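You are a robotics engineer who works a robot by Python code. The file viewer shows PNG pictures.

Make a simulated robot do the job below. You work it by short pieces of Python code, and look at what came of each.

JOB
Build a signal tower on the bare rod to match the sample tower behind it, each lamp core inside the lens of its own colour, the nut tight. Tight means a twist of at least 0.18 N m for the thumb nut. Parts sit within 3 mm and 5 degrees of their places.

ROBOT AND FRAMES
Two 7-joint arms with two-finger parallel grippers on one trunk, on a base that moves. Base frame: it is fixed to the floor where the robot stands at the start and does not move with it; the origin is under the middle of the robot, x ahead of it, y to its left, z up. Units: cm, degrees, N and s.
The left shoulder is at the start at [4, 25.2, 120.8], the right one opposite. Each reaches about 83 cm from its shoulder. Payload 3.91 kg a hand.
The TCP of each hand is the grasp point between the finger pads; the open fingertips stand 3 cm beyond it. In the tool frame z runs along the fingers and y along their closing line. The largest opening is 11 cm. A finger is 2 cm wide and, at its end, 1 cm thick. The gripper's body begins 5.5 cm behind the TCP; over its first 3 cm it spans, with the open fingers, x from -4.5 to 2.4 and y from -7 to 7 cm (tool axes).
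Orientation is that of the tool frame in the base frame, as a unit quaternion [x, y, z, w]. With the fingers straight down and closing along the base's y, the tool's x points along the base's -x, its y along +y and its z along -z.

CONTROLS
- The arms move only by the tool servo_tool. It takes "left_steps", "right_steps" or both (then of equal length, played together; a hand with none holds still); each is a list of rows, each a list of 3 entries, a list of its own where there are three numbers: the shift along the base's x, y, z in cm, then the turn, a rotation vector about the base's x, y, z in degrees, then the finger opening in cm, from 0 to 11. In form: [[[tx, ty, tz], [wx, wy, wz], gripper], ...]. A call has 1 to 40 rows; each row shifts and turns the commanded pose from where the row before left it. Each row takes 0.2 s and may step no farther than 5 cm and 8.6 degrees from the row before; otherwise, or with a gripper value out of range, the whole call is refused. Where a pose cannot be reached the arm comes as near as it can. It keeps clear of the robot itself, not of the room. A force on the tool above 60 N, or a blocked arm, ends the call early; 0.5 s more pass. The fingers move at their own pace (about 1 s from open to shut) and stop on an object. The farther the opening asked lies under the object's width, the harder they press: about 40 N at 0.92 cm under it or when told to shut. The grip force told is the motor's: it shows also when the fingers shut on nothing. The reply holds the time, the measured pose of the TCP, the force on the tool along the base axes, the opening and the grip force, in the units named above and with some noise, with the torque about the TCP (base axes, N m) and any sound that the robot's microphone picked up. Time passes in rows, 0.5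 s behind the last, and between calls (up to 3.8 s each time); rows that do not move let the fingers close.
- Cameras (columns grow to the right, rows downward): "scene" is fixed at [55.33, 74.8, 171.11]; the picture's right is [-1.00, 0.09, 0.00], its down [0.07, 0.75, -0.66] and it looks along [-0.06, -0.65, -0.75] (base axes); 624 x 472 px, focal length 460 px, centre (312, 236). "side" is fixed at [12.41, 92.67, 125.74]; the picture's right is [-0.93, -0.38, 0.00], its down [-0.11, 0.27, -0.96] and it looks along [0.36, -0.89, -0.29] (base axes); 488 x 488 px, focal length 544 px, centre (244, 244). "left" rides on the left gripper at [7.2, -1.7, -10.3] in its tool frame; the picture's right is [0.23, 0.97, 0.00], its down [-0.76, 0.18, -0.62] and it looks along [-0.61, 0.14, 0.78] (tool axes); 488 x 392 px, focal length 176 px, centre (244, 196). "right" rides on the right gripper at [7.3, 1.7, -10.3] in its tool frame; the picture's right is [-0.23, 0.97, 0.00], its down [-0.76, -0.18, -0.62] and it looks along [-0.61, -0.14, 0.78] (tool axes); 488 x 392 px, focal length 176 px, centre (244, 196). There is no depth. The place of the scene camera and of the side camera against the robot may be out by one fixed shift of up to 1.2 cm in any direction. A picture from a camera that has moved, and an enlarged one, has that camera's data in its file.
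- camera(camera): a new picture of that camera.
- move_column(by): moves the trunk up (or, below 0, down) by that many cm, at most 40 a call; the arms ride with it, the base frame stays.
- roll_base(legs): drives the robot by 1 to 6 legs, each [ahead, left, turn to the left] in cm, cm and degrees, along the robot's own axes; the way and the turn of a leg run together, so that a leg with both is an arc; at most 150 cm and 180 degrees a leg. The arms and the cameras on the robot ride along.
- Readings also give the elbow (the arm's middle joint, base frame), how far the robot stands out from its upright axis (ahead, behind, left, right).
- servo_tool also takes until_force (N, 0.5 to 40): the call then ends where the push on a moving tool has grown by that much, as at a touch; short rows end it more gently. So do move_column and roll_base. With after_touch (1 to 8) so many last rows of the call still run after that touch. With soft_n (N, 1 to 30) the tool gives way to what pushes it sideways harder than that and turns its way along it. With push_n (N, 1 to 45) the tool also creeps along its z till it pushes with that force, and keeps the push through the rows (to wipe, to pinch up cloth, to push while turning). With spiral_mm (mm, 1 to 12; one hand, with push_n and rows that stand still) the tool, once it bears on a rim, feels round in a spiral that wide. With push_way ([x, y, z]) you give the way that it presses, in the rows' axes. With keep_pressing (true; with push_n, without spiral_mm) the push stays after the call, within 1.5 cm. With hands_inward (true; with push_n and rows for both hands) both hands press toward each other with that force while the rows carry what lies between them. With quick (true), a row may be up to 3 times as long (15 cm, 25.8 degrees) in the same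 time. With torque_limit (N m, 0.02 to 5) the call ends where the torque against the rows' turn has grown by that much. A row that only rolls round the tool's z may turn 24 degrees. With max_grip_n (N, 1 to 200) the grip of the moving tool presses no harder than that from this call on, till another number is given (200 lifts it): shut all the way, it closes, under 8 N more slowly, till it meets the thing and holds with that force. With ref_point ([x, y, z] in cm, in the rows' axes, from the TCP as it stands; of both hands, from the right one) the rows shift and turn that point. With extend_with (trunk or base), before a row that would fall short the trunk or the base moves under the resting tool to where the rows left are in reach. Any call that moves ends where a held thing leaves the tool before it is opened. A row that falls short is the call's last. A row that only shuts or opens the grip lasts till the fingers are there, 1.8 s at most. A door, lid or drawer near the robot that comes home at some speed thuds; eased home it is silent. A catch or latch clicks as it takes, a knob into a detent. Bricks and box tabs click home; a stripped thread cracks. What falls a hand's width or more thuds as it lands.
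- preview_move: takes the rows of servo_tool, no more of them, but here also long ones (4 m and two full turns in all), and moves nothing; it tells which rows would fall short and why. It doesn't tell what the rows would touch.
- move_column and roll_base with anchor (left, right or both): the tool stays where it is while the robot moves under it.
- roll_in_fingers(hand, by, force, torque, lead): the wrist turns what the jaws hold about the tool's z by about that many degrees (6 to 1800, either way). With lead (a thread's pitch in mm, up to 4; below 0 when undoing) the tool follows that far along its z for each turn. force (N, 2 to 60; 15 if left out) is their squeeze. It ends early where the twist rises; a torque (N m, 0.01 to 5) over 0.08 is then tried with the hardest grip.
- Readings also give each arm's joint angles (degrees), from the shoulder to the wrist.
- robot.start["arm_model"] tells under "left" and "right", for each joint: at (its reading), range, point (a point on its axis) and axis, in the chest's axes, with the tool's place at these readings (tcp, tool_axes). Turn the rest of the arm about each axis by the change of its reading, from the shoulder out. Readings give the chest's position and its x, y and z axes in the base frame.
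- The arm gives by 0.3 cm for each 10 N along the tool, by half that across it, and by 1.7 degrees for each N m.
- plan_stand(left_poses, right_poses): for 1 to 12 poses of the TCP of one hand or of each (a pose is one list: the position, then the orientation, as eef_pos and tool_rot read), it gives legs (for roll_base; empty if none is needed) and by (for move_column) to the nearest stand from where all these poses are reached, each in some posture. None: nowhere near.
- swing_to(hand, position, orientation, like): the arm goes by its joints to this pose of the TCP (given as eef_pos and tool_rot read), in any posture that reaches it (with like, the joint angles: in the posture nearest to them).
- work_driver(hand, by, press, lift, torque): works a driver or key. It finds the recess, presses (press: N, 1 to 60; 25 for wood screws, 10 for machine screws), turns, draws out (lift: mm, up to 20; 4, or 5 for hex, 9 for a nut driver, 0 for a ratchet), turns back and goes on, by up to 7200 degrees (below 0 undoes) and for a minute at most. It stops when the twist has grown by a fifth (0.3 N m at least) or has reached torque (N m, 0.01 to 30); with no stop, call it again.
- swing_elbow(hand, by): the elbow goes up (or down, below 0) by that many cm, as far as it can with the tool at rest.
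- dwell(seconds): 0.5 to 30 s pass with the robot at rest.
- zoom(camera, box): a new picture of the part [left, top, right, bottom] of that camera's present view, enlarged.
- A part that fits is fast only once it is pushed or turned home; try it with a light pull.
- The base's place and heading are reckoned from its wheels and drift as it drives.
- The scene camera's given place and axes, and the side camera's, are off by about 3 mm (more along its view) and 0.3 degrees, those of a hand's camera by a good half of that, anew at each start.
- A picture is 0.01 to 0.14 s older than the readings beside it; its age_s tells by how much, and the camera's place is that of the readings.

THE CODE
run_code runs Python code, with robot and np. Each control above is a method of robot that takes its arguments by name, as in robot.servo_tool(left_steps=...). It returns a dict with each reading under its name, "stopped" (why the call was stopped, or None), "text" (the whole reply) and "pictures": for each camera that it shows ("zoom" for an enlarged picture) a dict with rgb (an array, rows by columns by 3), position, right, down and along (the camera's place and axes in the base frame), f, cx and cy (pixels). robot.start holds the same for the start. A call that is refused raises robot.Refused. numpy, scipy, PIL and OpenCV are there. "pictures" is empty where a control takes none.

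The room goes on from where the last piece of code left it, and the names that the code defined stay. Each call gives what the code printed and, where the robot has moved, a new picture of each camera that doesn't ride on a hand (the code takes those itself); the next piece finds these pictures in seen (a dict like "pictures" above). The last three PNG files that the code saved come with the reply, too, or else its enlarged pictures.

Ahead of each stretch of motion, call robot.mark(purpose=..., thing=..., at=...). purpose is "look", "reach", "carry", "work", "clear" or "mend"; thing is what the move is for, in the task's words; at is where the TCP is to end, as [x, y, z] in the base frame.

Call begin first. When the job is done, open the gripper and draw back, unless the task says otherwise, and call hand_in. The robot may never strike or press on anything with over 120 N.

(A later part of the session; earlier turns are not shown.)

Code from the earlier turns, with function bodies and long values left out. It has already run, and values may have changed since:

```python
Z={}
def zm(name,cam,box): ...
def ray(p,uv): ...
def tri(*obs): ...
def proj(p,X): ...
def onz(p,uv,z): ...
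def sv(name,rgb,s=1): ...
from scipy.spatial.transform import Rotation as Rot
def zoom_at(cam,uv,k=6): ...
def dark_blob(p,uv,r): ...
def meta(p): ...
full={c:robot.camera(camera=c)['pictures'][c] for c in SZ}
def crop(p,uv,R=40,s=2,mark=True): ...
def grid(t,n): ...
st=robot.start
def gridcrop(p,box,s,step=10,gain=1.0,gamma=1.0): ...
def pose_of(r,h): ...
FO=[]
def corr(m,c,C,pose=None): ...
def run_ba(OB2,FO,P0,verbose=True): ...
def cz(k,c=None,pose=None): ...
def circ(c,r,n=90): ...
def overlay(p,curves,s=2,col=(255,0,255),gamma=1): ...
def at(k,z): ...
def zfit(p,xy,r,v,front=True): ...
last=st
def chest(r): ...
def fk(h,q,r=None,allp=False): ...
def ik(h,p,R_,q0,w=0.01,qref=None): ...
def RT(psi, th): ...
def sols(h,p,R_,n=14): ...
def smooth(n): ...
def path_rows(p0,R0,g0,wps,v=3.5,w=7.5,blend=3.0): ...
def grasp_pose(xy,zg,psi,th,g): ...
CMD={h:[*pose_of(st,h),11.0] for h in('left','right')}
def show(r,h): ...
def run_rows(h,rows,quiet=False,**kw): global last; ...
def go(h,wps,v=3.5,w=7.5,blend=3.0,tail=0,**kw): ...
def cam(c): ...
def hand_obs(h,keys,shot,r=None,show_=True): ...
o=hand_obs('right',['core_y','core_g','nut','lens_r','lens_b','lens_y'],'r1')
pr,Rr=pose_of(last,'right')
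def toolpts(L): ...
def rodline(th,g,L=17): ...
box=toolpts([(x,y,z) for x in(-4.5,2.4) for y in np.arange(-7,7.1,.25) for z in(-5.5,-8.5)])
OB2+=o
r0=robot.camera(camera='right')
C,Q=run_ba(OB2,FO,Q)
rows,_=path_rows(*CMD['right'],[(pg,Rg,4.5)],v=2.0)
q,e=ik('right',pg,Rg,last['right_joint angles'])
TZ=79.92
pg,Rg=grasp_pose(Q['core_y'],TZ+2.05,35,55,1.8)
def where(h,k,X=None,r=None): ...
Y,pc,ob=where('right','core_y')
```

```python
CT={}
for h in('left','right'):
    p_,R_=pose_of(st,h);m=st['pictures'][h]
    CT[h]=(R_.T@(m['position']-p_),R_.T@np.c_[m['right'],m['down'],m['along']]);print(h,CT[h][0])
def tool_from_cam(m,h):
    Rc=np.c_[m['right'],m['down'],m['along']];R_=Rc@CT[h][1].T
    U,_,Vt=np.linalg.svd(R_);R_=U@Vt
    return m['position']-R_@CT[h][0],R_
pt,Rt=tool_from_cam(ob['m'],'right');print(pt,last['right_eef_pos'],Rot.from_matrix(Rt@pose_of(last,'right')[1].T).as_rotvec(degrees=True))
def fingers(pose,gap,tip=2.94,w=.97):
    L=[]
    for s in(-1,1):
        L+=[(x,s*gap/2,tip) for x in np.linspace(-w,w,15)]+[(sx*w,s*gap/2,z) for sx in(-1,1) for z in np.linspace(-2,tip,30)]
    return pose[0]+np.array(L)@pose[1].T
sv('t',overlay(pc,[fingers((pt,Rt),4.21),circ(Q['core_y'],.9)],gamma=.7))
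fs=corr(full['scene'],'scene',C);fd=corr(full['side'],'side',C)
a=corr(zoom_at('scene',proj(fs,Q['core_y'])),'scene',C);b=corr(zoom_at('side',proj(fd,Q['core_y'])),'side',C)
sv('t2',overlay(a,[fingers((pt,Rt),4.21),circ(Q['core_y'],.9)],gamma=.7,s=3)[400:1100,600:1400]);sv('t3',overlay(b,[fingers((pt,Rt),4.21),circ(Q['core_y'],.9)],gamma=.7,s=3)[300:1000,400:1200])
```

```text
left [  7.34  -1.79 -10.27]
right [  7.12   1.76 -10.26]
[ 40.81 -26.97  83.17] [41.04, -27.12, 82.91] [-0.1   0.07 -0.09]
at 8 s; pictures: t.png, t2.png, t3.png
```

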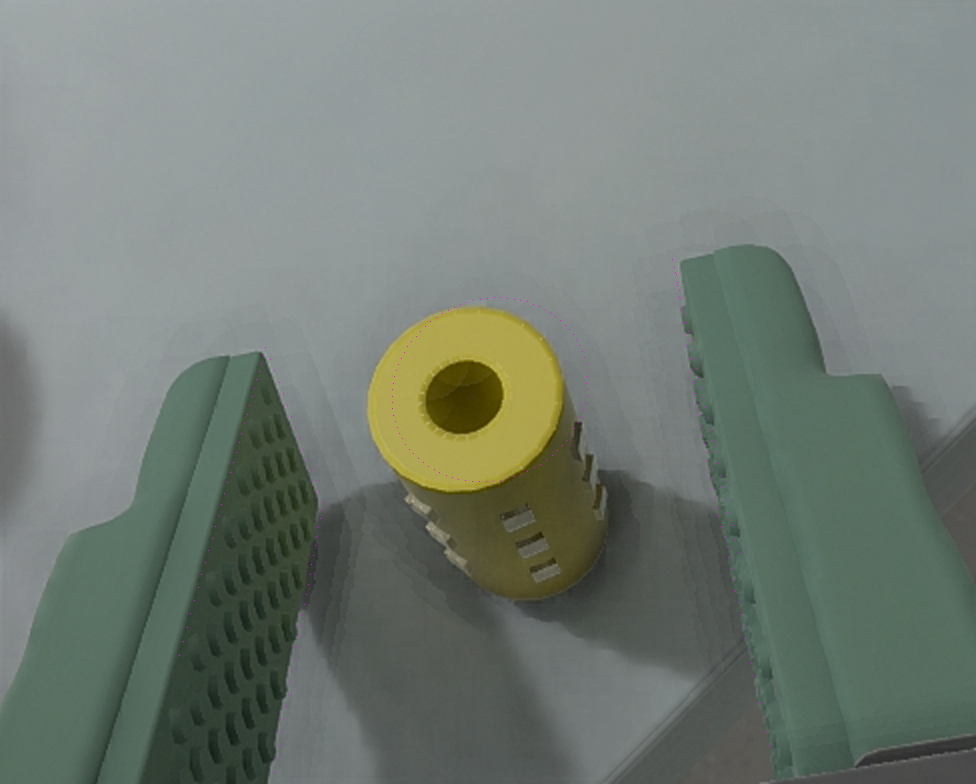

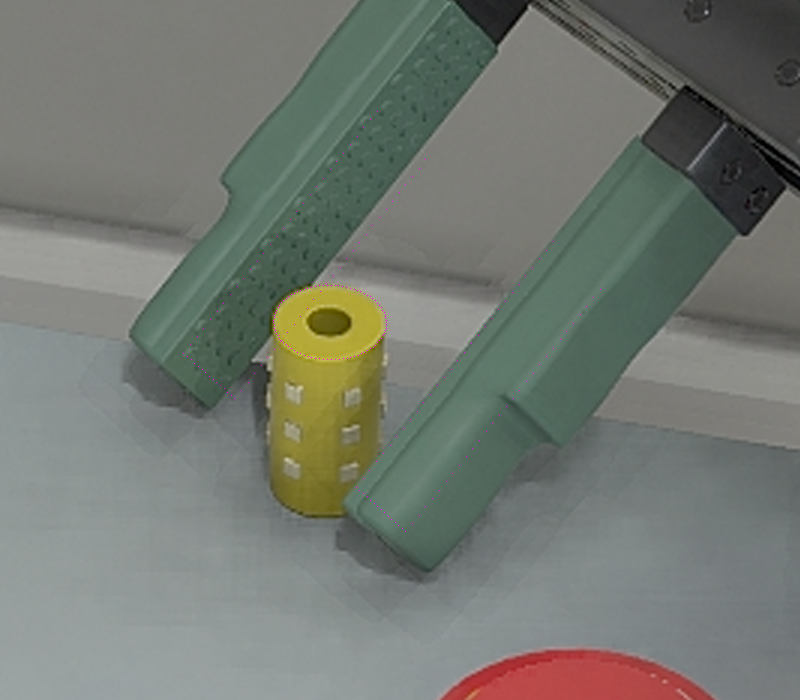

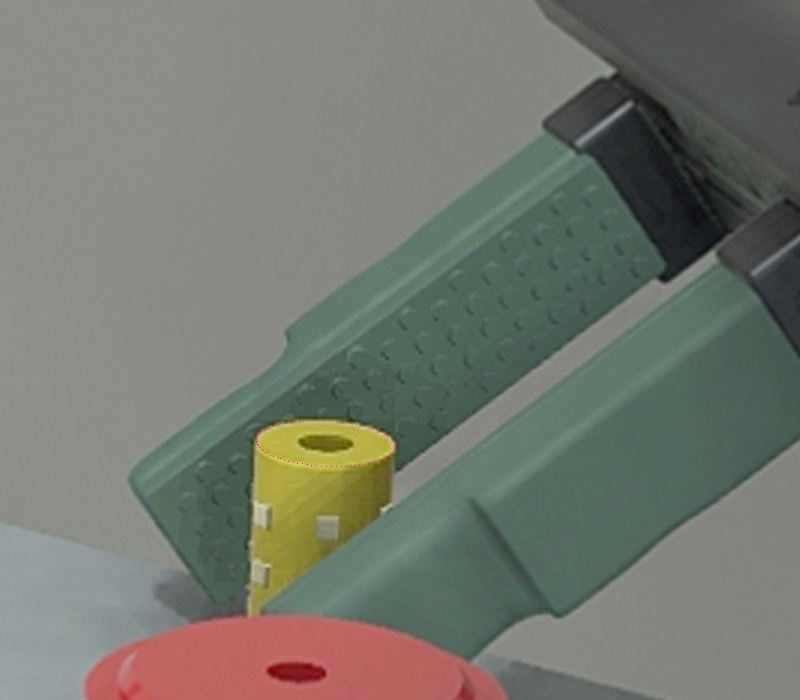

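```python
def rel(m,pose):
    p_,R_=pose;return R_.T@(m['position']-p_),R_.T@np.c_[m['right'],m['down'],m['along']]
np.set_printoptions(precision=3)
for nm,m,pose in [('start',st['pictures']['right'],pose_of(st,'right')),('Z0',Z['right0'],pose_of(st,'right')),('full',full['right'],pose_of(st,'right')),('r1',o[0]['m'],o[0]['pose']),('now',ob['m'],ob['pose']),('now2',cam('right'),ob['pose'])]:
    a,b=rel(m,pose);print(nm,a,pose[1]@(a-[7.3,1.7,-10.3]),b[:,2],b[:,0])
for nm,m,pose in [('start',st['pictures']['left'],pose_of(st,'left')),('now',cam('left'),pose_of(last,'left'))]:
    a,b=rel(m,pose);print(nm,a,pose[1]@(a-[7.2,-1.7,-10.3]),b[:,2],b[:,0])
print(fk('right',last['right_joint angles'])[0],last['right_eef_pos'],last['chest position'])
print(fk('left',last['left_joint angles'])[0],last['left_eef_pos'])
pn=pose_of(last,'right')
sv('t2',overlay(a_:=corr(zoom_at('scene',proj(fs,Q['core_y'])),'scene',C),[fingers(pn,4.21),circ(Q['core_y'],.9)],gamma=.7,s=3)[400:1100,600:1400]);sv('t3',overlay(b_:=corr(zoom_at('side',proj(fd,Q['core_y'])),'side',C),[fingers(pn,4.21),circ(Q['core_y'],.9)],gamma=.7,s=3)[300:1000,400:1200])
```

```text
start [  7.12    1.761 -10.256] [ 0.18   0.061 -0.043] [-0.604 -0.143  0.784] [-0.228  0.974  0.002]
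Z0 [  7.12    1.761 -10.256] [ 0.18   0.061 -0.043] [-0.604 -0.143  0.784] [-0.228  0.974  0.002]
full [  7.12    1.761 -10.256] [ 0.18   0.061 -0.043] [-0.604 -0.143  0.784] [-0.228  0.974  0.002]
r1 [  7.288   1.55  -10.313] [-0.1    0.113 -0.002] [-0.607 -0.14   0.783] [-0.228  0.974 -0.003]
now [  7.292   1.487 -10.471] [-0.24   0.091  0.093] [-0.606 -0.142  0.783] [-0.228  0.974  0.   ]
now2 [  7.292   1.487 -10.471] [-0.24   0.091  0.093] [-0.606 -0.142  0.783] [-0.228  0.974  0.   ]
start [  7.34  -1.79 -10.27] [-0.14 -0.09 -0.03] [-0.607  0.143  0.782] [ 0.228  0.974 -0.   ]
now [  7.34  -1.79 -10.27] [-0.14 -0.09 -0.03] [-0.607  0.143  0.782] [ 0.228  0.974 -0.   ]
[ 41.16  -27.111  82.972] [41.04, -27.12, 82.91] [2.18, 0.02, 121.48]
[ 33.394  15.044 121.3  ] [33.38, 15.0, 121.33]
at 8 s; pictures: t2.png, t3.png
```

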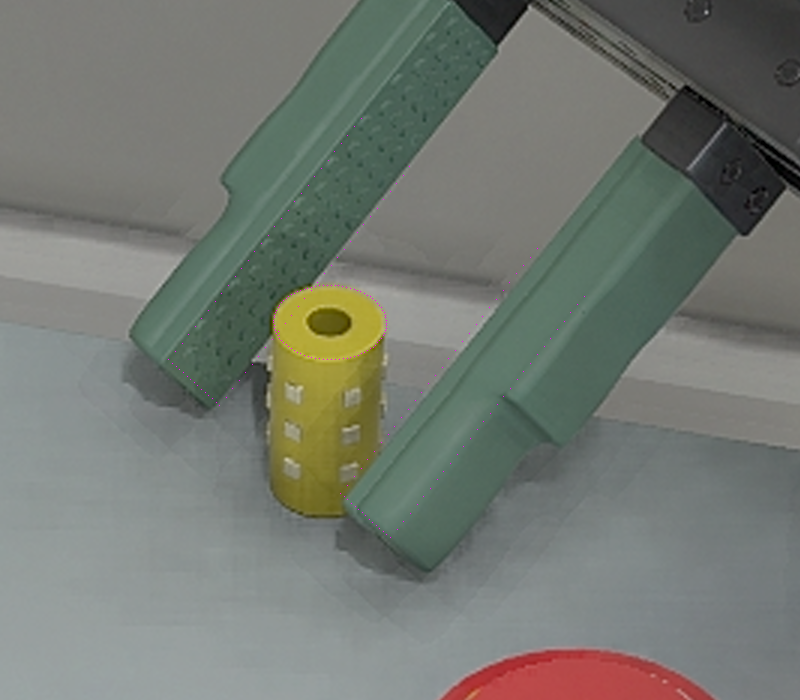

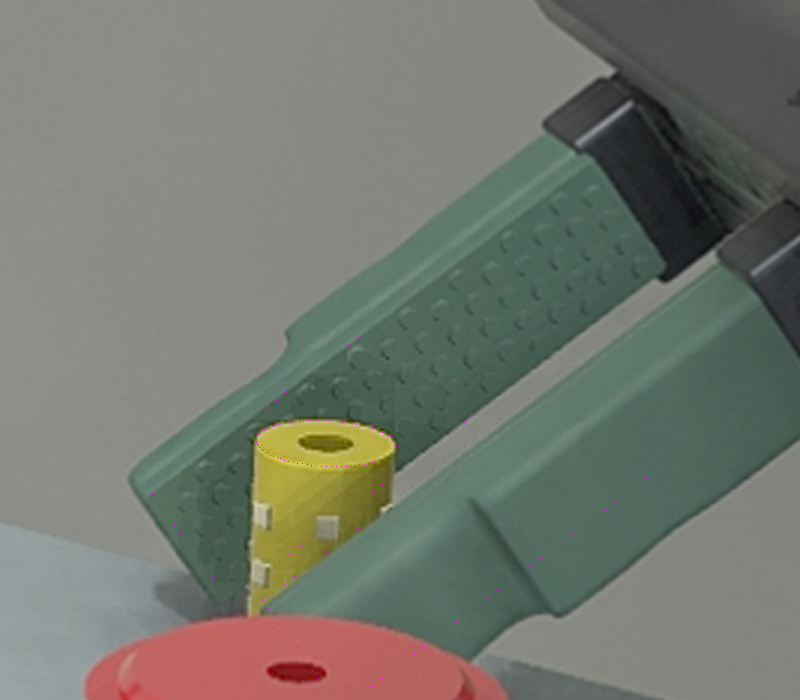

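```python
def orth(M):
    U,_,Vt=np.linalg.svd(M);return U@Vt
MOUNT={'right':(np.array([7.3,1.7,-10.3]),orth(np.c_[[-.228,.974,0],[-.762,-.178,-.623],[-.606,-.142,.783]])),
'left':(np.array([7.2,-1.7,-10.3]),orth(np.c_[[.228,.974,0],[-.762,.178,-.623],[-.606,.142,.783]]))}
def corr(m,c,C,pose=None):
    dp,dr=C[c];o=dict(m)
    if c in('left','right'):
        Rc=pose[1]@Rot.from_rotvec(dr,degrees=True).as_matrix()@MOUNT[c][1]
        o['position']=pose[0]+pose[1]@(MOUNT[c][0]+dp);o['right'],o['down'],o['along']=Rc.T;return o
    Rm=Rot.from_rotvec(dr,degrees=True).as_matrix()
    o['position']=m['position']+dp
    for a in('right','down','along'):o[a]=Rm@m[a]
    return o
OB2.append(ob)
for q,uv in [((1,-2.105),(262,351)),((-1,-2.105),(318.5,503)),((1,2.105),(680,262))]:
    FO.append(dict(c='right',m=ob['m'],h='right',q=q,uv=np.array(uv)/2,pose=ob['pose'],s=1.2))
np.set_printoptions(precision=2)
C,Q=run_ba(OB2,FO,Q)
Y,pc,_=where('right','core_y');sv('t',overlay(pc,[fingers(pn,4.21),circ(Q['core_y'],.9)],gamma=.7))
```

```text
cost 31.716131479112484 shift [ 0.16 -0.47 -0.32] finger 0.965654033283695 2.966143491119272
scene (array([ 0.12, -0.39, -0.44]), array([0.24, 0.11, 0.2 ]))
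side (array([ 0.23, -0.64, -0.25]), array([0.3 , 0.  , 0.09]))
left (array([ 0.36, -0.07, -0.15]), array([0.06, 0.06, 0.02]))
right (array([-0.26,  0.09,  0.2 ]), array([-0.04, -0.06, -0.16]))
cap [54.39 42.93 81.1 ] [0.06 0.07 0.06]
core_b [ 33.24 -22.05  83.16] [0.04 0.03 0.05]
core_g [ 53.22 -29.73  83.15] [0.05 0.04 0.05]
core_r [66.26 17.83 83.16] [0.06 0.05 0.05]
core_y [ 42.24 -26.38  83.16] [0.04 0.03 0.05]
lens_b [50.81 -7.81 84.27] [0.04 0.03 0.05]
lens_g [67.49 27.75 84.27] [0.07 0.06 0.05]
lens_r [ 39.67 -15.12  84.26] [0.03 0.03 0.05]
lens_w [ 78.82 -17.99  84.26] [0.07 0.07 0.05]
lens_y [ 65.01 -18.46  84.26] [0.05 0.04 0.05]
nut [ 55.12 -23.66  81.15] [0.05 0.04 0.06]
rodbot [63.67 -5.96 84.07] [0.06 0.1  0.09]
rodtop [ 63.67  -5.96 103.11] [0.06 0.1  0.07]
('left', (1, 5.5), array([-1.21, -0.79]))
('side', (-1, -5.5), array([ 1.25, -4.14]))
('side', (1, -5.5), array([-1.45, -4.28]))
('side', (1, 5.5), array([ 1.23, -2.38]))
('right', (1, -2.105), array([ 1.99, -1.22]))
('right', (-1, -2.105), array([ 2.3 , -0.49]))
('right', (1, 2.105), array([-3.44, -0.36]))
core_y world [ 42.22 -26.34  83.16] diff [-0.02  0.04  0.  ] tool [1.01 0.04 1.02]
at 8 s; pictures: t.png
```

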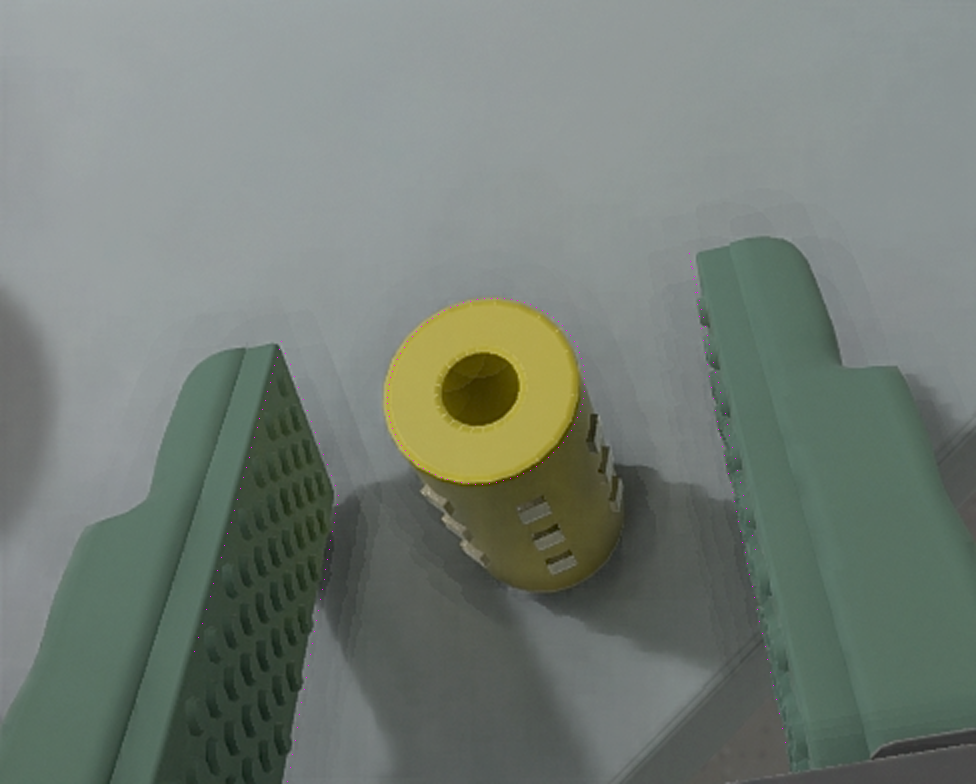

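```python
for f_ in FO:
    f_['q']=(f_['q'][0],f_['q'][1]+np.sign(f_['q'][1])*0.07)
C,Q=run_ba(OB2,FO,Q)
r=run_rows('right',[[[0,0,0],[0,0,0],0]],max_grip_n=20)
Y,pc,_=where('right','core_y');sv('t',overlay(pc,[circ(Y,.9),circ(Y-[0,0,3.4],.9)],gamma=.7))
```

```text
cost 19.52318529204387 shift [ 0.15 -0.43 -0.32] finger 0.97551227242926 2.964418774460887
scene (array([ 0.05, -0.31, -0.44]), array([0.17, 0.08, 0.19]))
side (array([ 0.28, -0.63, -0.26]), array([ 0.25, -0.02,  0.03]))
left (array([ 0.45, -0.09, -0.3 ]), array([0.07, 0.04, 0.02]))
right (array([-0.17,  0.12,  0.05]), array([-0.  , -0.09, -0.13]))
cap [54.36 42.92 81.21] [0.06 0.07 0.06]
core_b [ 33.19 -22.09  83.27] [0.04 0.03 0.05]
core_g [ 53.18 -29.78  83.27] [0.05 0.04 0.05]
core_r [66.22 17.81 83.27] [0.06 0.05 0.05]
core_y [ 42.19 -26.43  83.27] [0.04 0.03 0.05]
lens_b [50.77 -7.83 84.39] [0.03 0.03 0.05]
lens_g [67.45 27.74 84.38] [0.06 0.06 0.05]
lens_r [ 39.62 -15.15  84.38] [0.03 0.03 0.05]
lens_w [ 78.77 -18.06  84.38] [0.07 0.07 0.05]
lens_y [ 64.96 -18.51  84.38] [0.05 0.04 0.05]
nut [ 55.07 -23.71  81.27] [0.04 0.04 0.05]
rodbot [63.63 -5.98 84.19] [0.06 0.1  0.09]
rodtop [ 63.62  -5.98 103.21] [0.06 0.1  0.07]
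('side', (-1, np.float64(-5.57)), array([ 0.55, -1.58]))
('side', (1, np.float64(-5.57)), array([-1.44, -1.7 ]))
t=9.1 stop=None right p=[ 41.1  -27.17  82.98] err=[ 0.14  0.01 -0.02] rerr=[ 0.33 -0.02  0.2 ] F=[-0.7, 0.3, 0.8] T=[0.0, -0.02, 0.0] gap=1.71 gf=17.9 q=[16.1, 64.0, -36.4, 118.4, -153.0, 19.4, 23.8] el=[5.82, -54.2, 104.71]
core_y world [ 42.22 -26.35  83.27] diff [0.02 0.08 0.  ] tool [ 1.03 -0.02  0.97]
at 9 s; pictures: scene, side, t.png
```

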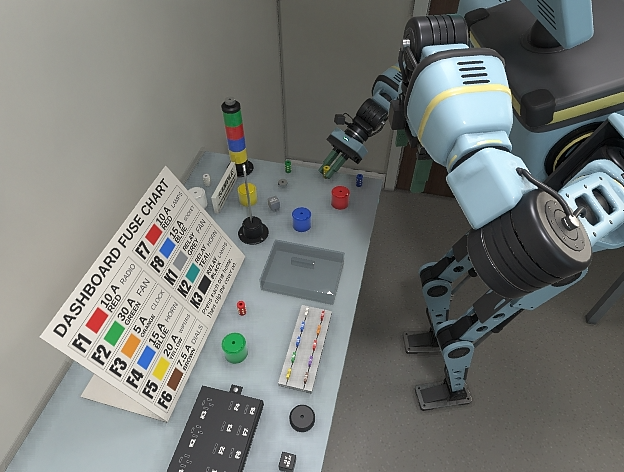

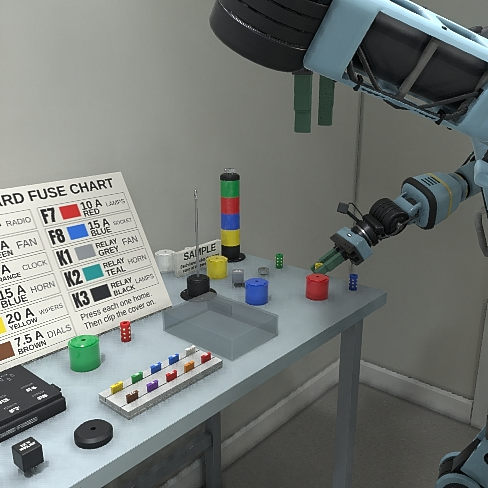

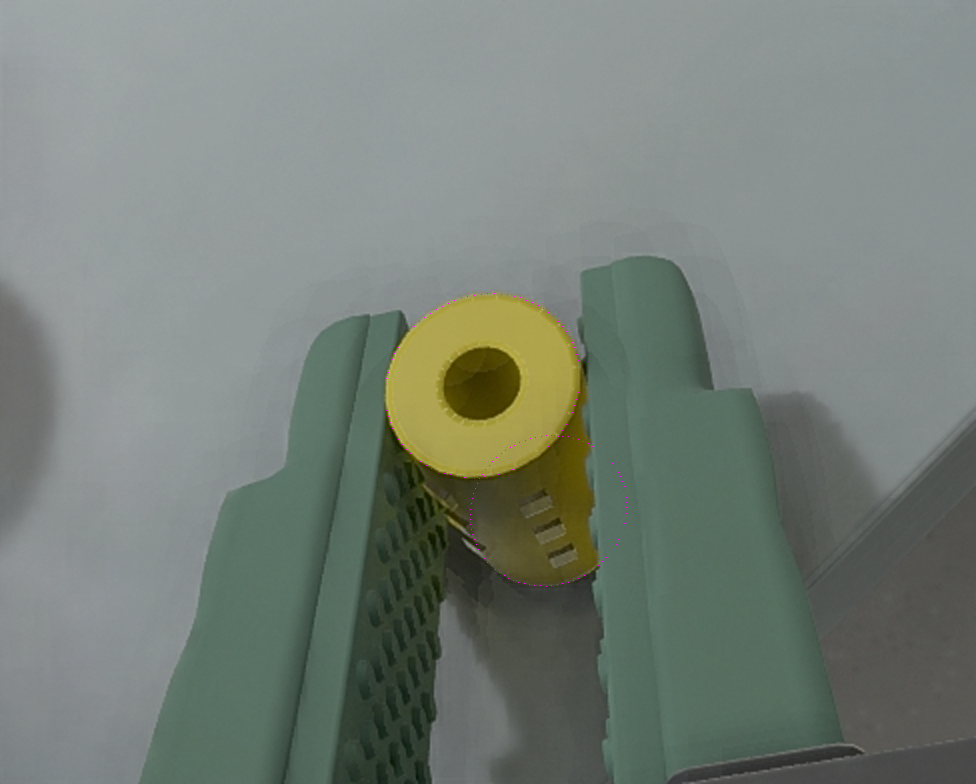

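```python
TZ=79.88
HOLD={}
def set_hold(h,top,H,axis=(0,0,1.)):
    p_,R_=pose_of(last,h);HOLD[h]=dict(top=R_.T@(np.array(top)-p_),ax=R_.T@np.array(axis),H=H)
def place_pose(h,psi,top_world):
    """tool pose with the held part upright, hand heading psi, part's top centre at top_world"""
    ax=HOLD[h]['ax'];th=np.degrees(np.arctan2(ax[0],-ax[2]));R_=RT(psi,th)
    a=R_@ax;c=np.cross(a,[0,0,1.]);R_=Rot.from_rotvec(c).as_matrix()@R_
    return np.array(top_world)-R_@HOLD[h]['top'],R_
set_hold('right',Y,3.4);print(HOLD)
ROD=Q['rodtop'].copy()
pC,RC=place_pose('right',30,ROD+[0,0,3.4+1.0])
pA=CMD['right'][0]+[1.0,.7,8];pB=pC+[-3.5,-3,1.5]
wps=[(pA,CMD['right'][1],0),(pB,RC,0),(pC,RC,0)]
rows,_=path_rows(*CMD['right'],wps,v=3.2)
pv=robot.preview_move(right_steps=rows+[[[0,0,-20],[0,0,0],0]])['text'];print(len(rows),pv)
if pv.startswith('every'):
    robot.mark(purpose='carry',thing='yellow lamp core',at=(pC-[0,0,20]).round(1).tolist())
    r=go('right',wps,v=3.2,tail=1)
    def views(h,X,k=6):
        pose=pose_of(last,h);f0=corr(cam(h),h,C,pose)
        return (corr(zoom_at(h,proj(f0,X),4),h,C,pose),corr(zoom_at('scene',proj(fs,X),k),'scene',C),corr(zoom_at('side',proj(fd,X),k),'side',C))
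    def held(h):
        p_,R_=pose_of(last,h);return p_+R_@HOLD[h]['top'],R_@HOLD[h]['ax']
    def circ3(c,ax,r,n=90):
        u=np.cross(ax,[0,1,0]);u/=np.linalg.norm(u);v=np.cross(ax,u);a=np.linspace(0,2*np.pi,n)[:,None];return c+r*(np.cos(a)*u+np.sin(a)*v)
    fs=corr(full['scene'],'scene',C);fd=corr(full['side'],'side',C)
    T,ax=held('right');print(T,ax,T-3.4*ax)
    V=views('right',ROD+[0,0,1.5])
    cur=[circ3(T,ax,.9),circ3(T-3.4*ax,ax,.9)]+[circ(ROD-[0,0,z],.3,30) for z in(.15,3,6,10,19)]
    sv('t',overlay(V[0],cur,gamma=.7));sv('t2',overlay(V[1],cur,gamma=.7));sv('t3',overlay(V[2],cur,gamma=.7))
```

```text
{'right': {'top': array([ 1.03, -0.02,  0.97]), 'ax': array([ 0.82, -0.  , -0.57]), 'H': 3.4}}
17 every row is in reach
t=12.8 stop=None right p=[ 62.57  -6.62 107.5 ] err=[0.14 0.08 0.18] rerr=[-0.01 -0.02  0.08] F=[0.1, -0.1, -0.6] T=[0.0, -0.02, 0.01] gap=1.71 gf=17.6 q=[72.1, 20.5, -43.5, 98.5, -144.7, 69.7, 21.5] el=[30.9, -35.14, 103.89]
[ 63.76  -5.91 107.79] [-0.  0.  1.] [ 63.76  -5.91 104.39]
at 13 s; pictures: scene, side, t.png, t2.png, t3.png
```

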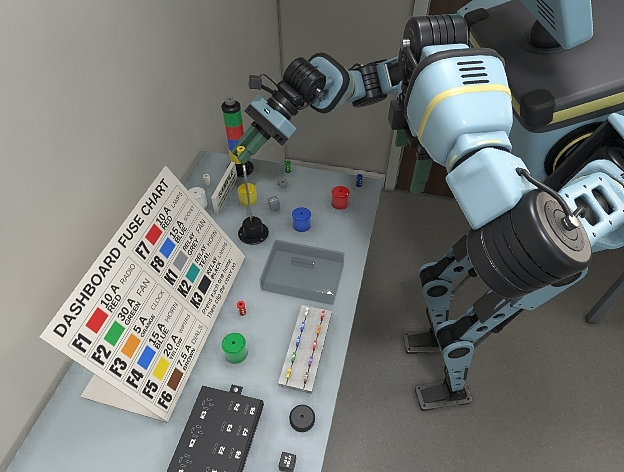

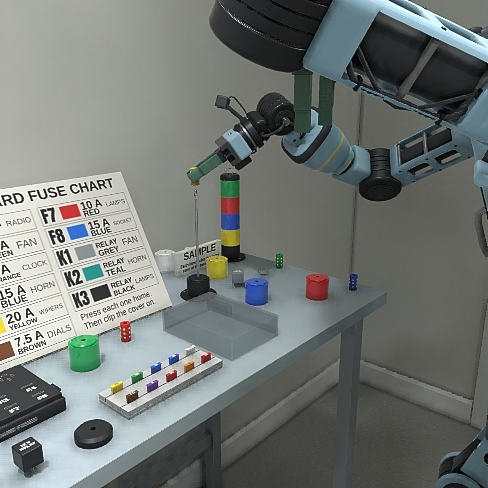

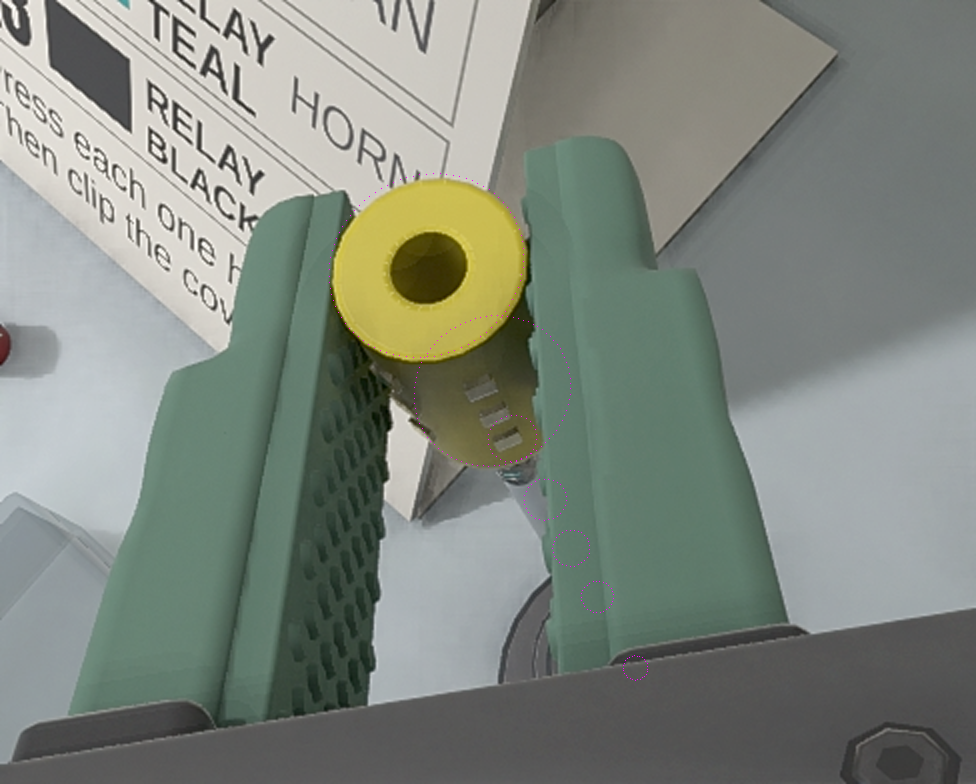

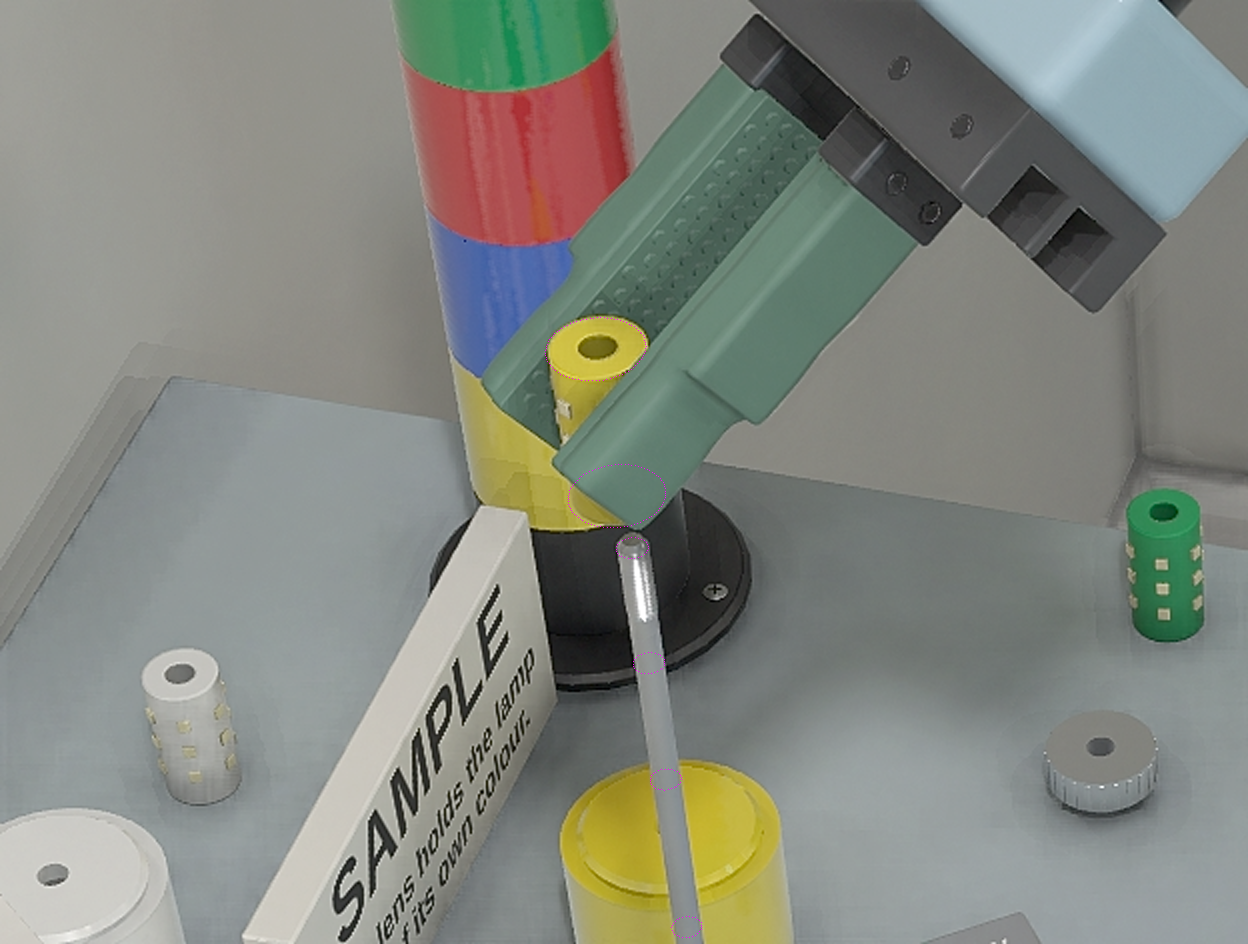

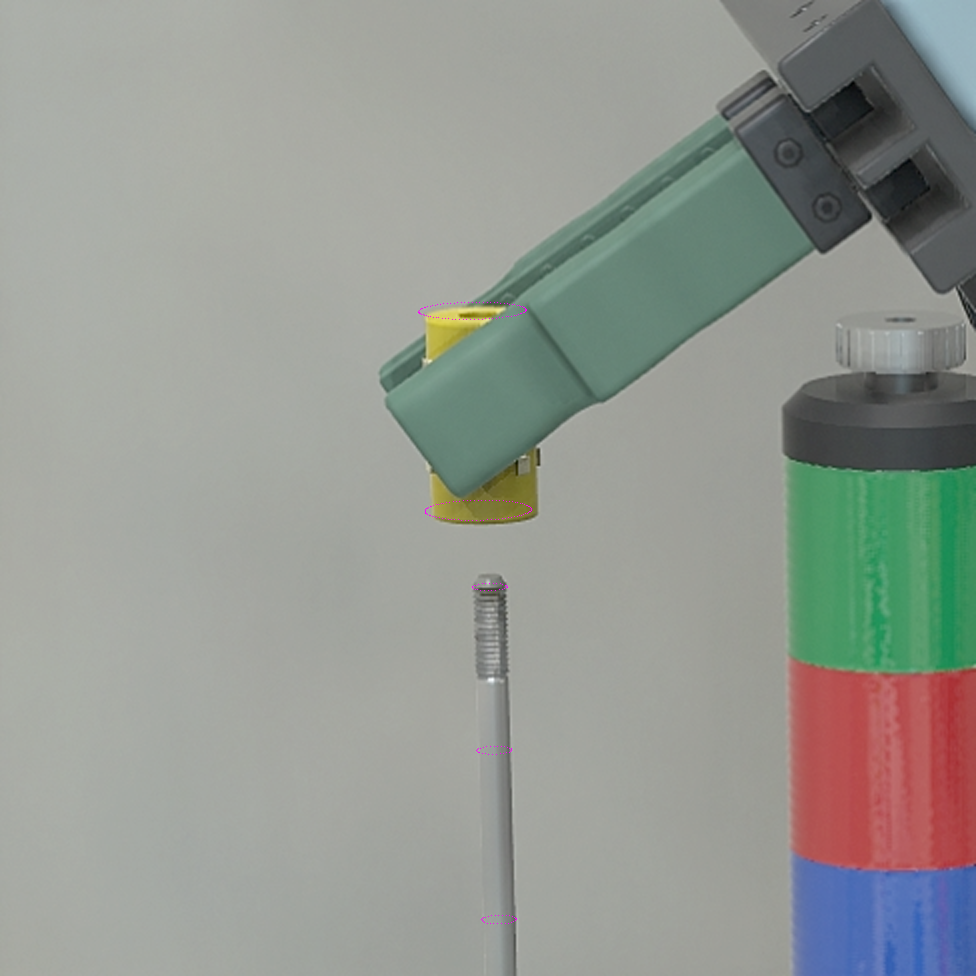

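```python
pose=pose_of(last,'right');f0=corr(cam('right'),'right',C,pose)
hz=corr(zoom_at('right',proj(f0,ROD+[0,0,1]),8),'right',C,pose)
def cyl_edges(p,c0,c1,r,n=40):
    ax=(c1-c0)/np.linalg.norm(c1-c0);out=[]
    for t in np.linspace(0,1,n):
        c=c0+(c1-c0)*t;d=p['position']-c;d=d-ax*(d@ax);D=np.linalg.norm(d);d/=D;s=np.cross(ax,d)
        for sg in(-1,1): out.append(c+r*(r/D*d+sg*np.sqrt(1-(r/D)**2)*s))
    return np.array(out)
uv,_=dark_blob(V[0],proj(V[0],T),35);o_,d_=ray(V[0],uv)
T2=onz(V[0],uv,T[2]);print('top by hand cam',T2)
uv2,_=dark_blob(V[1],proj(V[1],T),17);print('top by scene',onz(V[1],uv2,T[2]),'tri',tri((V[0],uv),(V[1],uv2)))
sv('t',overlay(hz,[cyl_edges(hz,ROD,ROD-[0,0,8],.3),circ(ROD-[0,0,.15],.3),circ3(T2-3.4*ax,ax,.9),circ3(T2,ax,.9)],gamma=.7))
sv('t2',overlay(V[2],[cyl_edges(V[2],ROD,ROD-[0,0,8],.3),cyl_edges(V[2],T2,T2-3.4*ax,.9)],gamma=.7,s=5)[700:1900,800:1600])
```

```text
top by hand cam [ 63.72  -5.95 107.79]
top by scene [ 63.72  -5.94 107.79] tri (array([ 63.72,  -5.95, 107.79]), [0.002, 0.002])
at 13 s; pictures: t.png, t2.png
```

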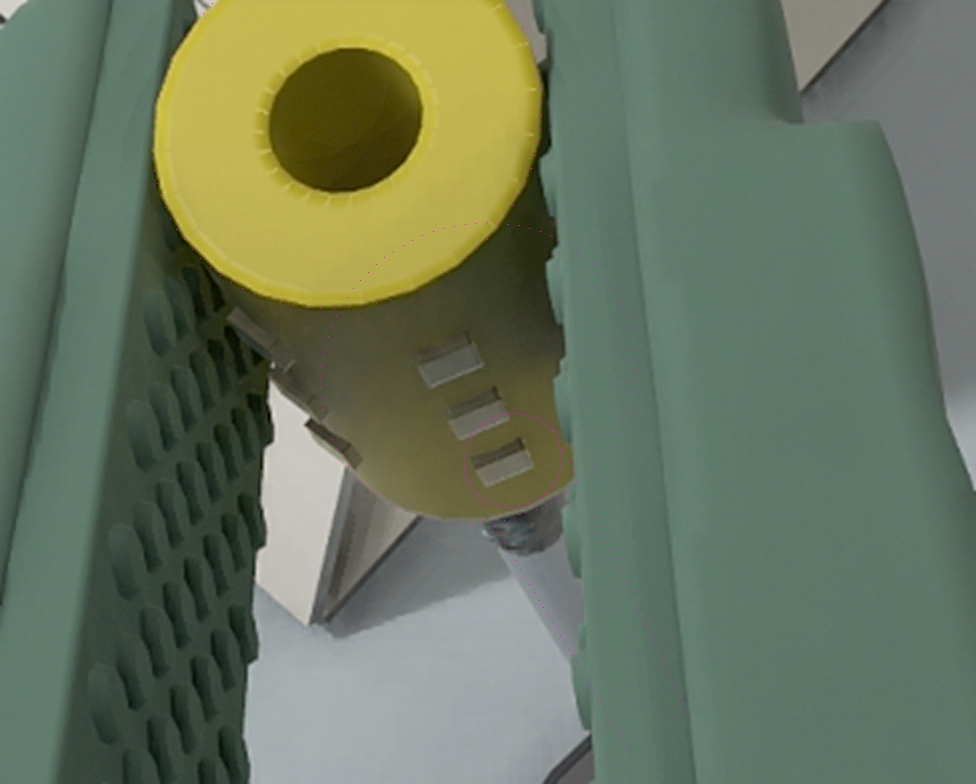

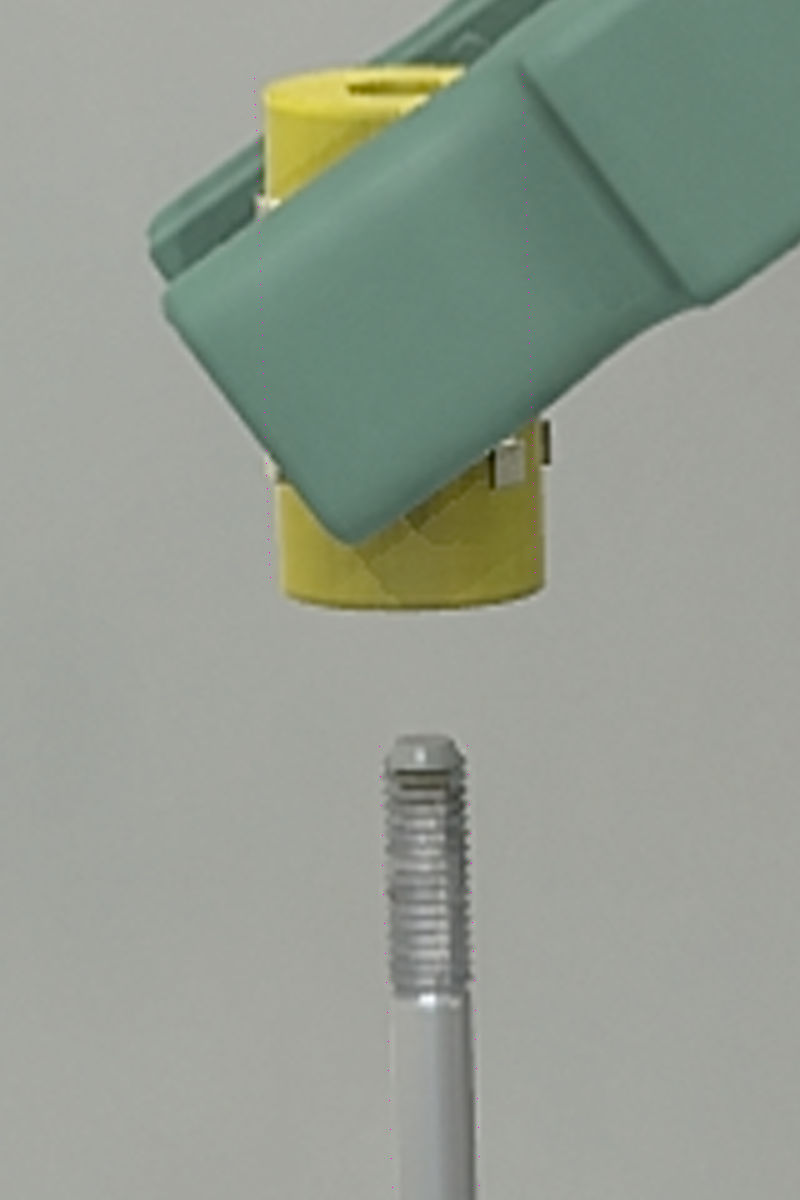

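```python
HOLD['right']['top']=pose[1].T@(T2-pose[0])
Z3=[0,0,0]
def resync(h):
    p_,R_=pose_of(last,h);CMD[h][0]=p_;CMD[h][1]=R_
rows=[[[-0.08,-0.03,-0.45],Z3,0]]+[[[0,0,-0.3],Z3,0]]*4+[[[0,0,-0.5],Z3,0]]*7
r=run_rows('right',rows,until_force=4);print(r['text'][:200]);print(held('right'))
V=views('right',ROD+[0,0,-1.5]);sv('t',overlay(V[0],[],gamma=.7));sv('t3',overlay(V[2],[],gamma=.7,s=1))
```

```text
t=14.3 stop=stopped in row 5 (right hand): the force on the tool changed by as much as was asked; the commanded pose now lies on the row's line, as far along as the tool got right p=[ 62.43  -6.72 106.4 ] err=[0.08 0.01 4.23] rerr=[-0.01 -0.02  0.08] F=[0.1, 0.1, 0.2] T=[-0.02, 0.0, -0.06] gap=1.71 gf=17.8 q=[70.8, 20.7, -43.8, 98.4, -145.4, 68.4, 21.5] el=[30.48, -35.02, 103.43]
t: 14.3
left_eef_pos: [33.37, 15.0, 121.34]
left_tool_rot: [0.0, 1.0, 0.0, 0.0]
left_contact_force: [0.4, -0.3, -0.1]
left_torque: [-0.01, 0.03, 0.01]
left_finger_gap: 11.01
left_grasp_force: 0.1
left
(array([ 63.58,  -6.05, 106.69]), array([-0.,  0.,  1.]))
at 14 s; pictures: scene, side, t.png, t3.png
```

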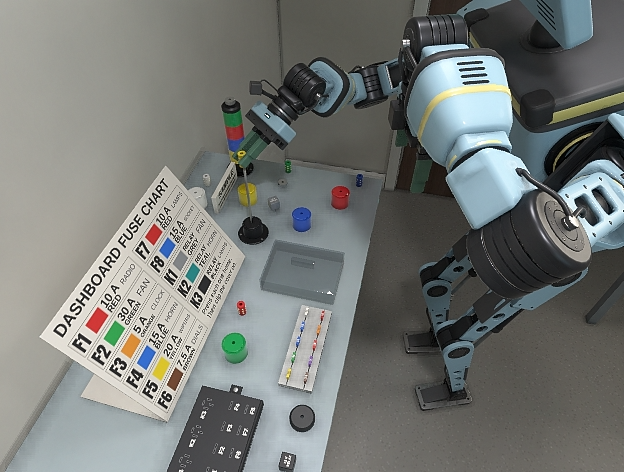

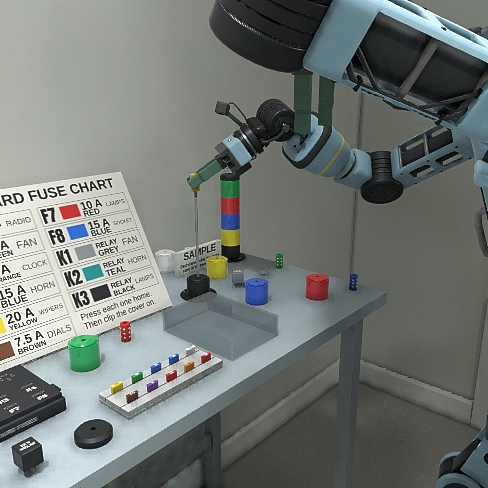

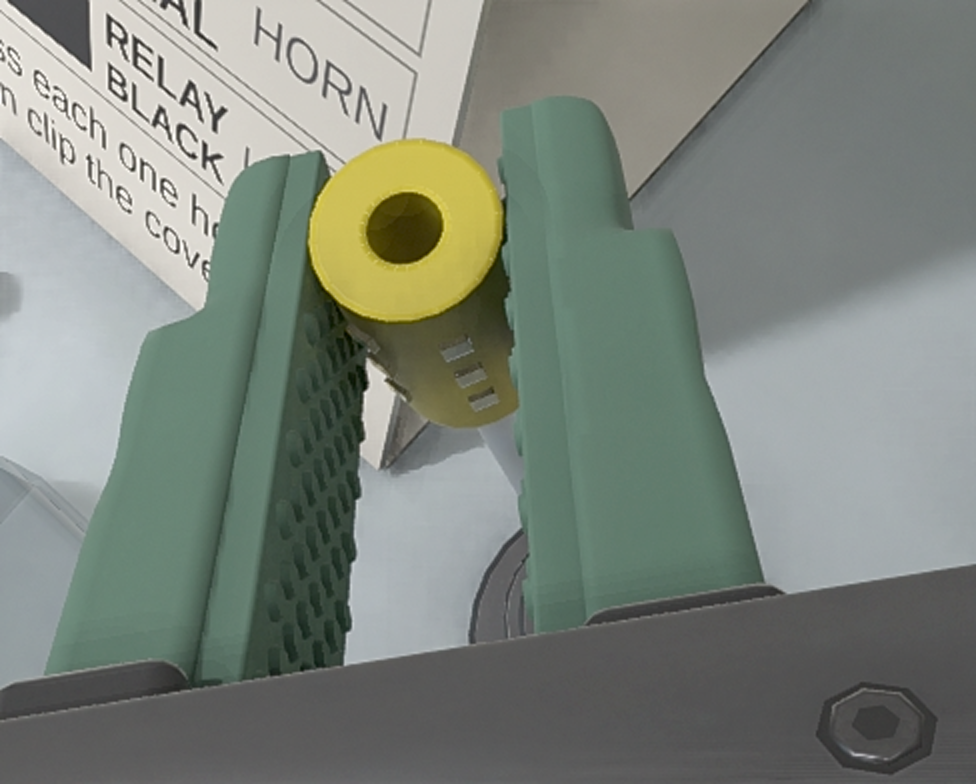

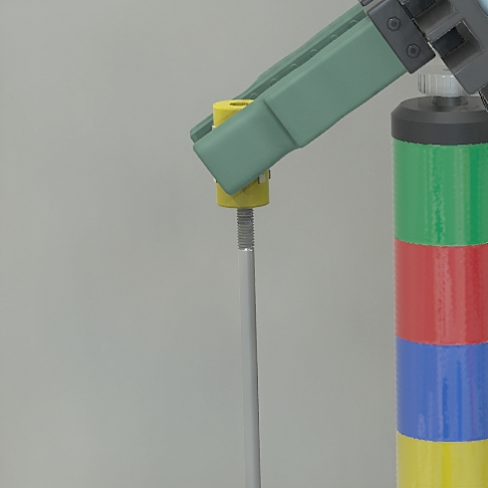

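```python
resync('right')
T,ax=held('right')
def meas_top(h,r=.68):
    T,ax=held(h);V=views(h,T-[0,0,1.5])
    rad=lambda p:p['f']*r/((T-p['position'])@p['along'])
    uv,_=dark_blob(V[0],proj(V[0],T),rad(V[0]));uv2,_=dark_blob(V[1],proj(V[1],T),rad(V[1]))
    print('pred',T,'hand',onz(V[0],uv,T[2]),'scene',onz(V[1],uv2,T[2]),'tri',tri((V[0],uv),(V[1],uv2)))
    return onz(V[0],uv,T[2]),V
T2,V=meas_top('right')
pose=pose_of(last,'right');f0=corr(cam('right'),'right',C,pose)
hz=corr(zoom_at('right',proj(f0,ROD+[0,0,0]),8),'right',C,pose)
sv('t',overlay(hz,[cyl_edges(hz,ROD,ROD-[0,0,8],.3),circ3(T2-3.4*ax,ax,.9),circ3(T2,ax,.9)],gamma=.7))
sv('t2',overlay(V[2],[cyl_edges(V[2],ROD,ROD-[0,0,8],.3),cyl_edges(V[2],T2,T2-3.4*ax,.9),circ3(T2-3.4*ax,ax,.9)],gamma=.7,s=5)[900:2000,800:1600])
print(last['text'])
```

```text
pred [ 63.58  -6.05 106.69] hand [ 63.58  -6.05 106.69] scene [ 63.68  -5.71 106.69] tri (array([ 63.68,  -5.97, 106.48]), [0.023, 0.023])
t: 14.3
left_eef_pos: [33.37, 15.0, 121.34]
left_tool_rot: [0.0, 1.0, 0.0, 0.0]
left_contact_force: [0.4, -0.3, -0.1]
left_torque: [-0.01, 0.03, 0.01]
left_finger_gap: 11.01
left_grasp_force: 0.1
left_joint angles: [130.6, 40.1, -77.0, 121.3, 119.6, -103.3, 86.8]
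left_elbow: [29.08, 44.4, 131.73]
right_eef_pos: [62.43, -6.72, 106.4]
right_tool_rot: [0.856, 0.229, 0.447, -0.122]
right_contact_force: [0.1, 0.1, 0.2]
right_torque: [-0.02, 0.0, -0.06]
right_finger_gap: 1.71
right_grasp_force: 17.8
right_joint angles: [70.8, 20.7, -43.8, 98.4, -145.4, 68.4, 21.5]
right_elbow: [30.48, -35.02, 103.43]
right joints allow a turn about the tool's z of: [180.0, -290.0]
trunk travel left (down, up): [-46.4, 5.0]
robot x, y, heading: [-0.17, 0.04, 0.0]
stands out: [66.0, 28.0, 51.3, 42.6]
chest position: [2.18, 0.02, 121.44]
chest axes: [[0.9496, 0.0, -0.3133], [0.0, 1.0, 0.0], [0.3133, 0.0, 0.9496]]
stopped in row 5 (right hand): the force on the tool changed by as much as was asked; the commanded pose now lies on the row's line, as far along as the tool got
at 14 s; pictures: t.png, t2.png
```

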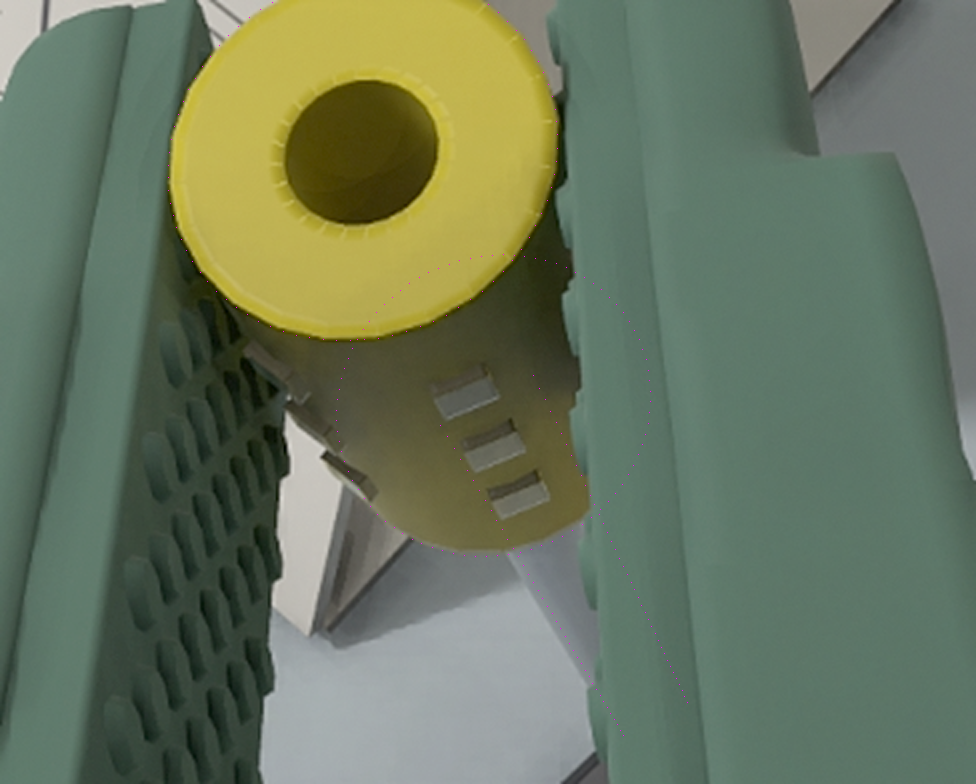

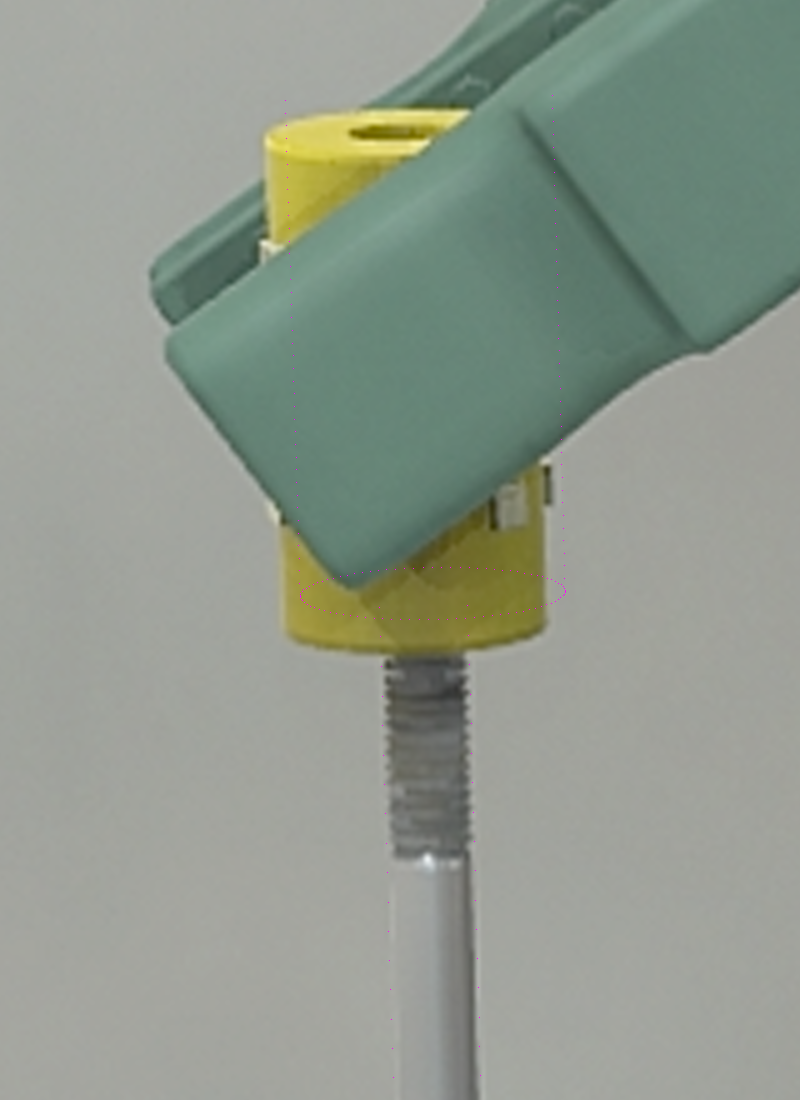

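```python
m=cam('right');a,b=rel(m,pose);print(pose[1]@(a-[7.3,1.7,-10.3]),m['age_s'])
print(fk('right',last['right_joint angles'])[0],pose[0])
pv=robot.preview_move(right_steps=[[[0,0,-1],Z3,0]]);print(pv)
T2,V=meas_top('right')
```

```text
[-0.04  0.05 -0.11] 0.128
[ 62.53  -6.6  106.26] [ 62.43  -6.72 106.4 ]
{'stopped': None, 'text': 'every row is in reach', 'every row is in reach': '', 'pictures': {}}
pred [ 63.58  -6.05 106.69] hand [ 63.58  -6.05 106.69] scene [ 63.68  -5.71 106.69] tri (array([ 63.68,  -5.97, 106.48]), [0.023, 0.023])
at 14 s; pictures: scene, side, 129_zoom.png, 130_zoom.png, 131_zoom.png
```

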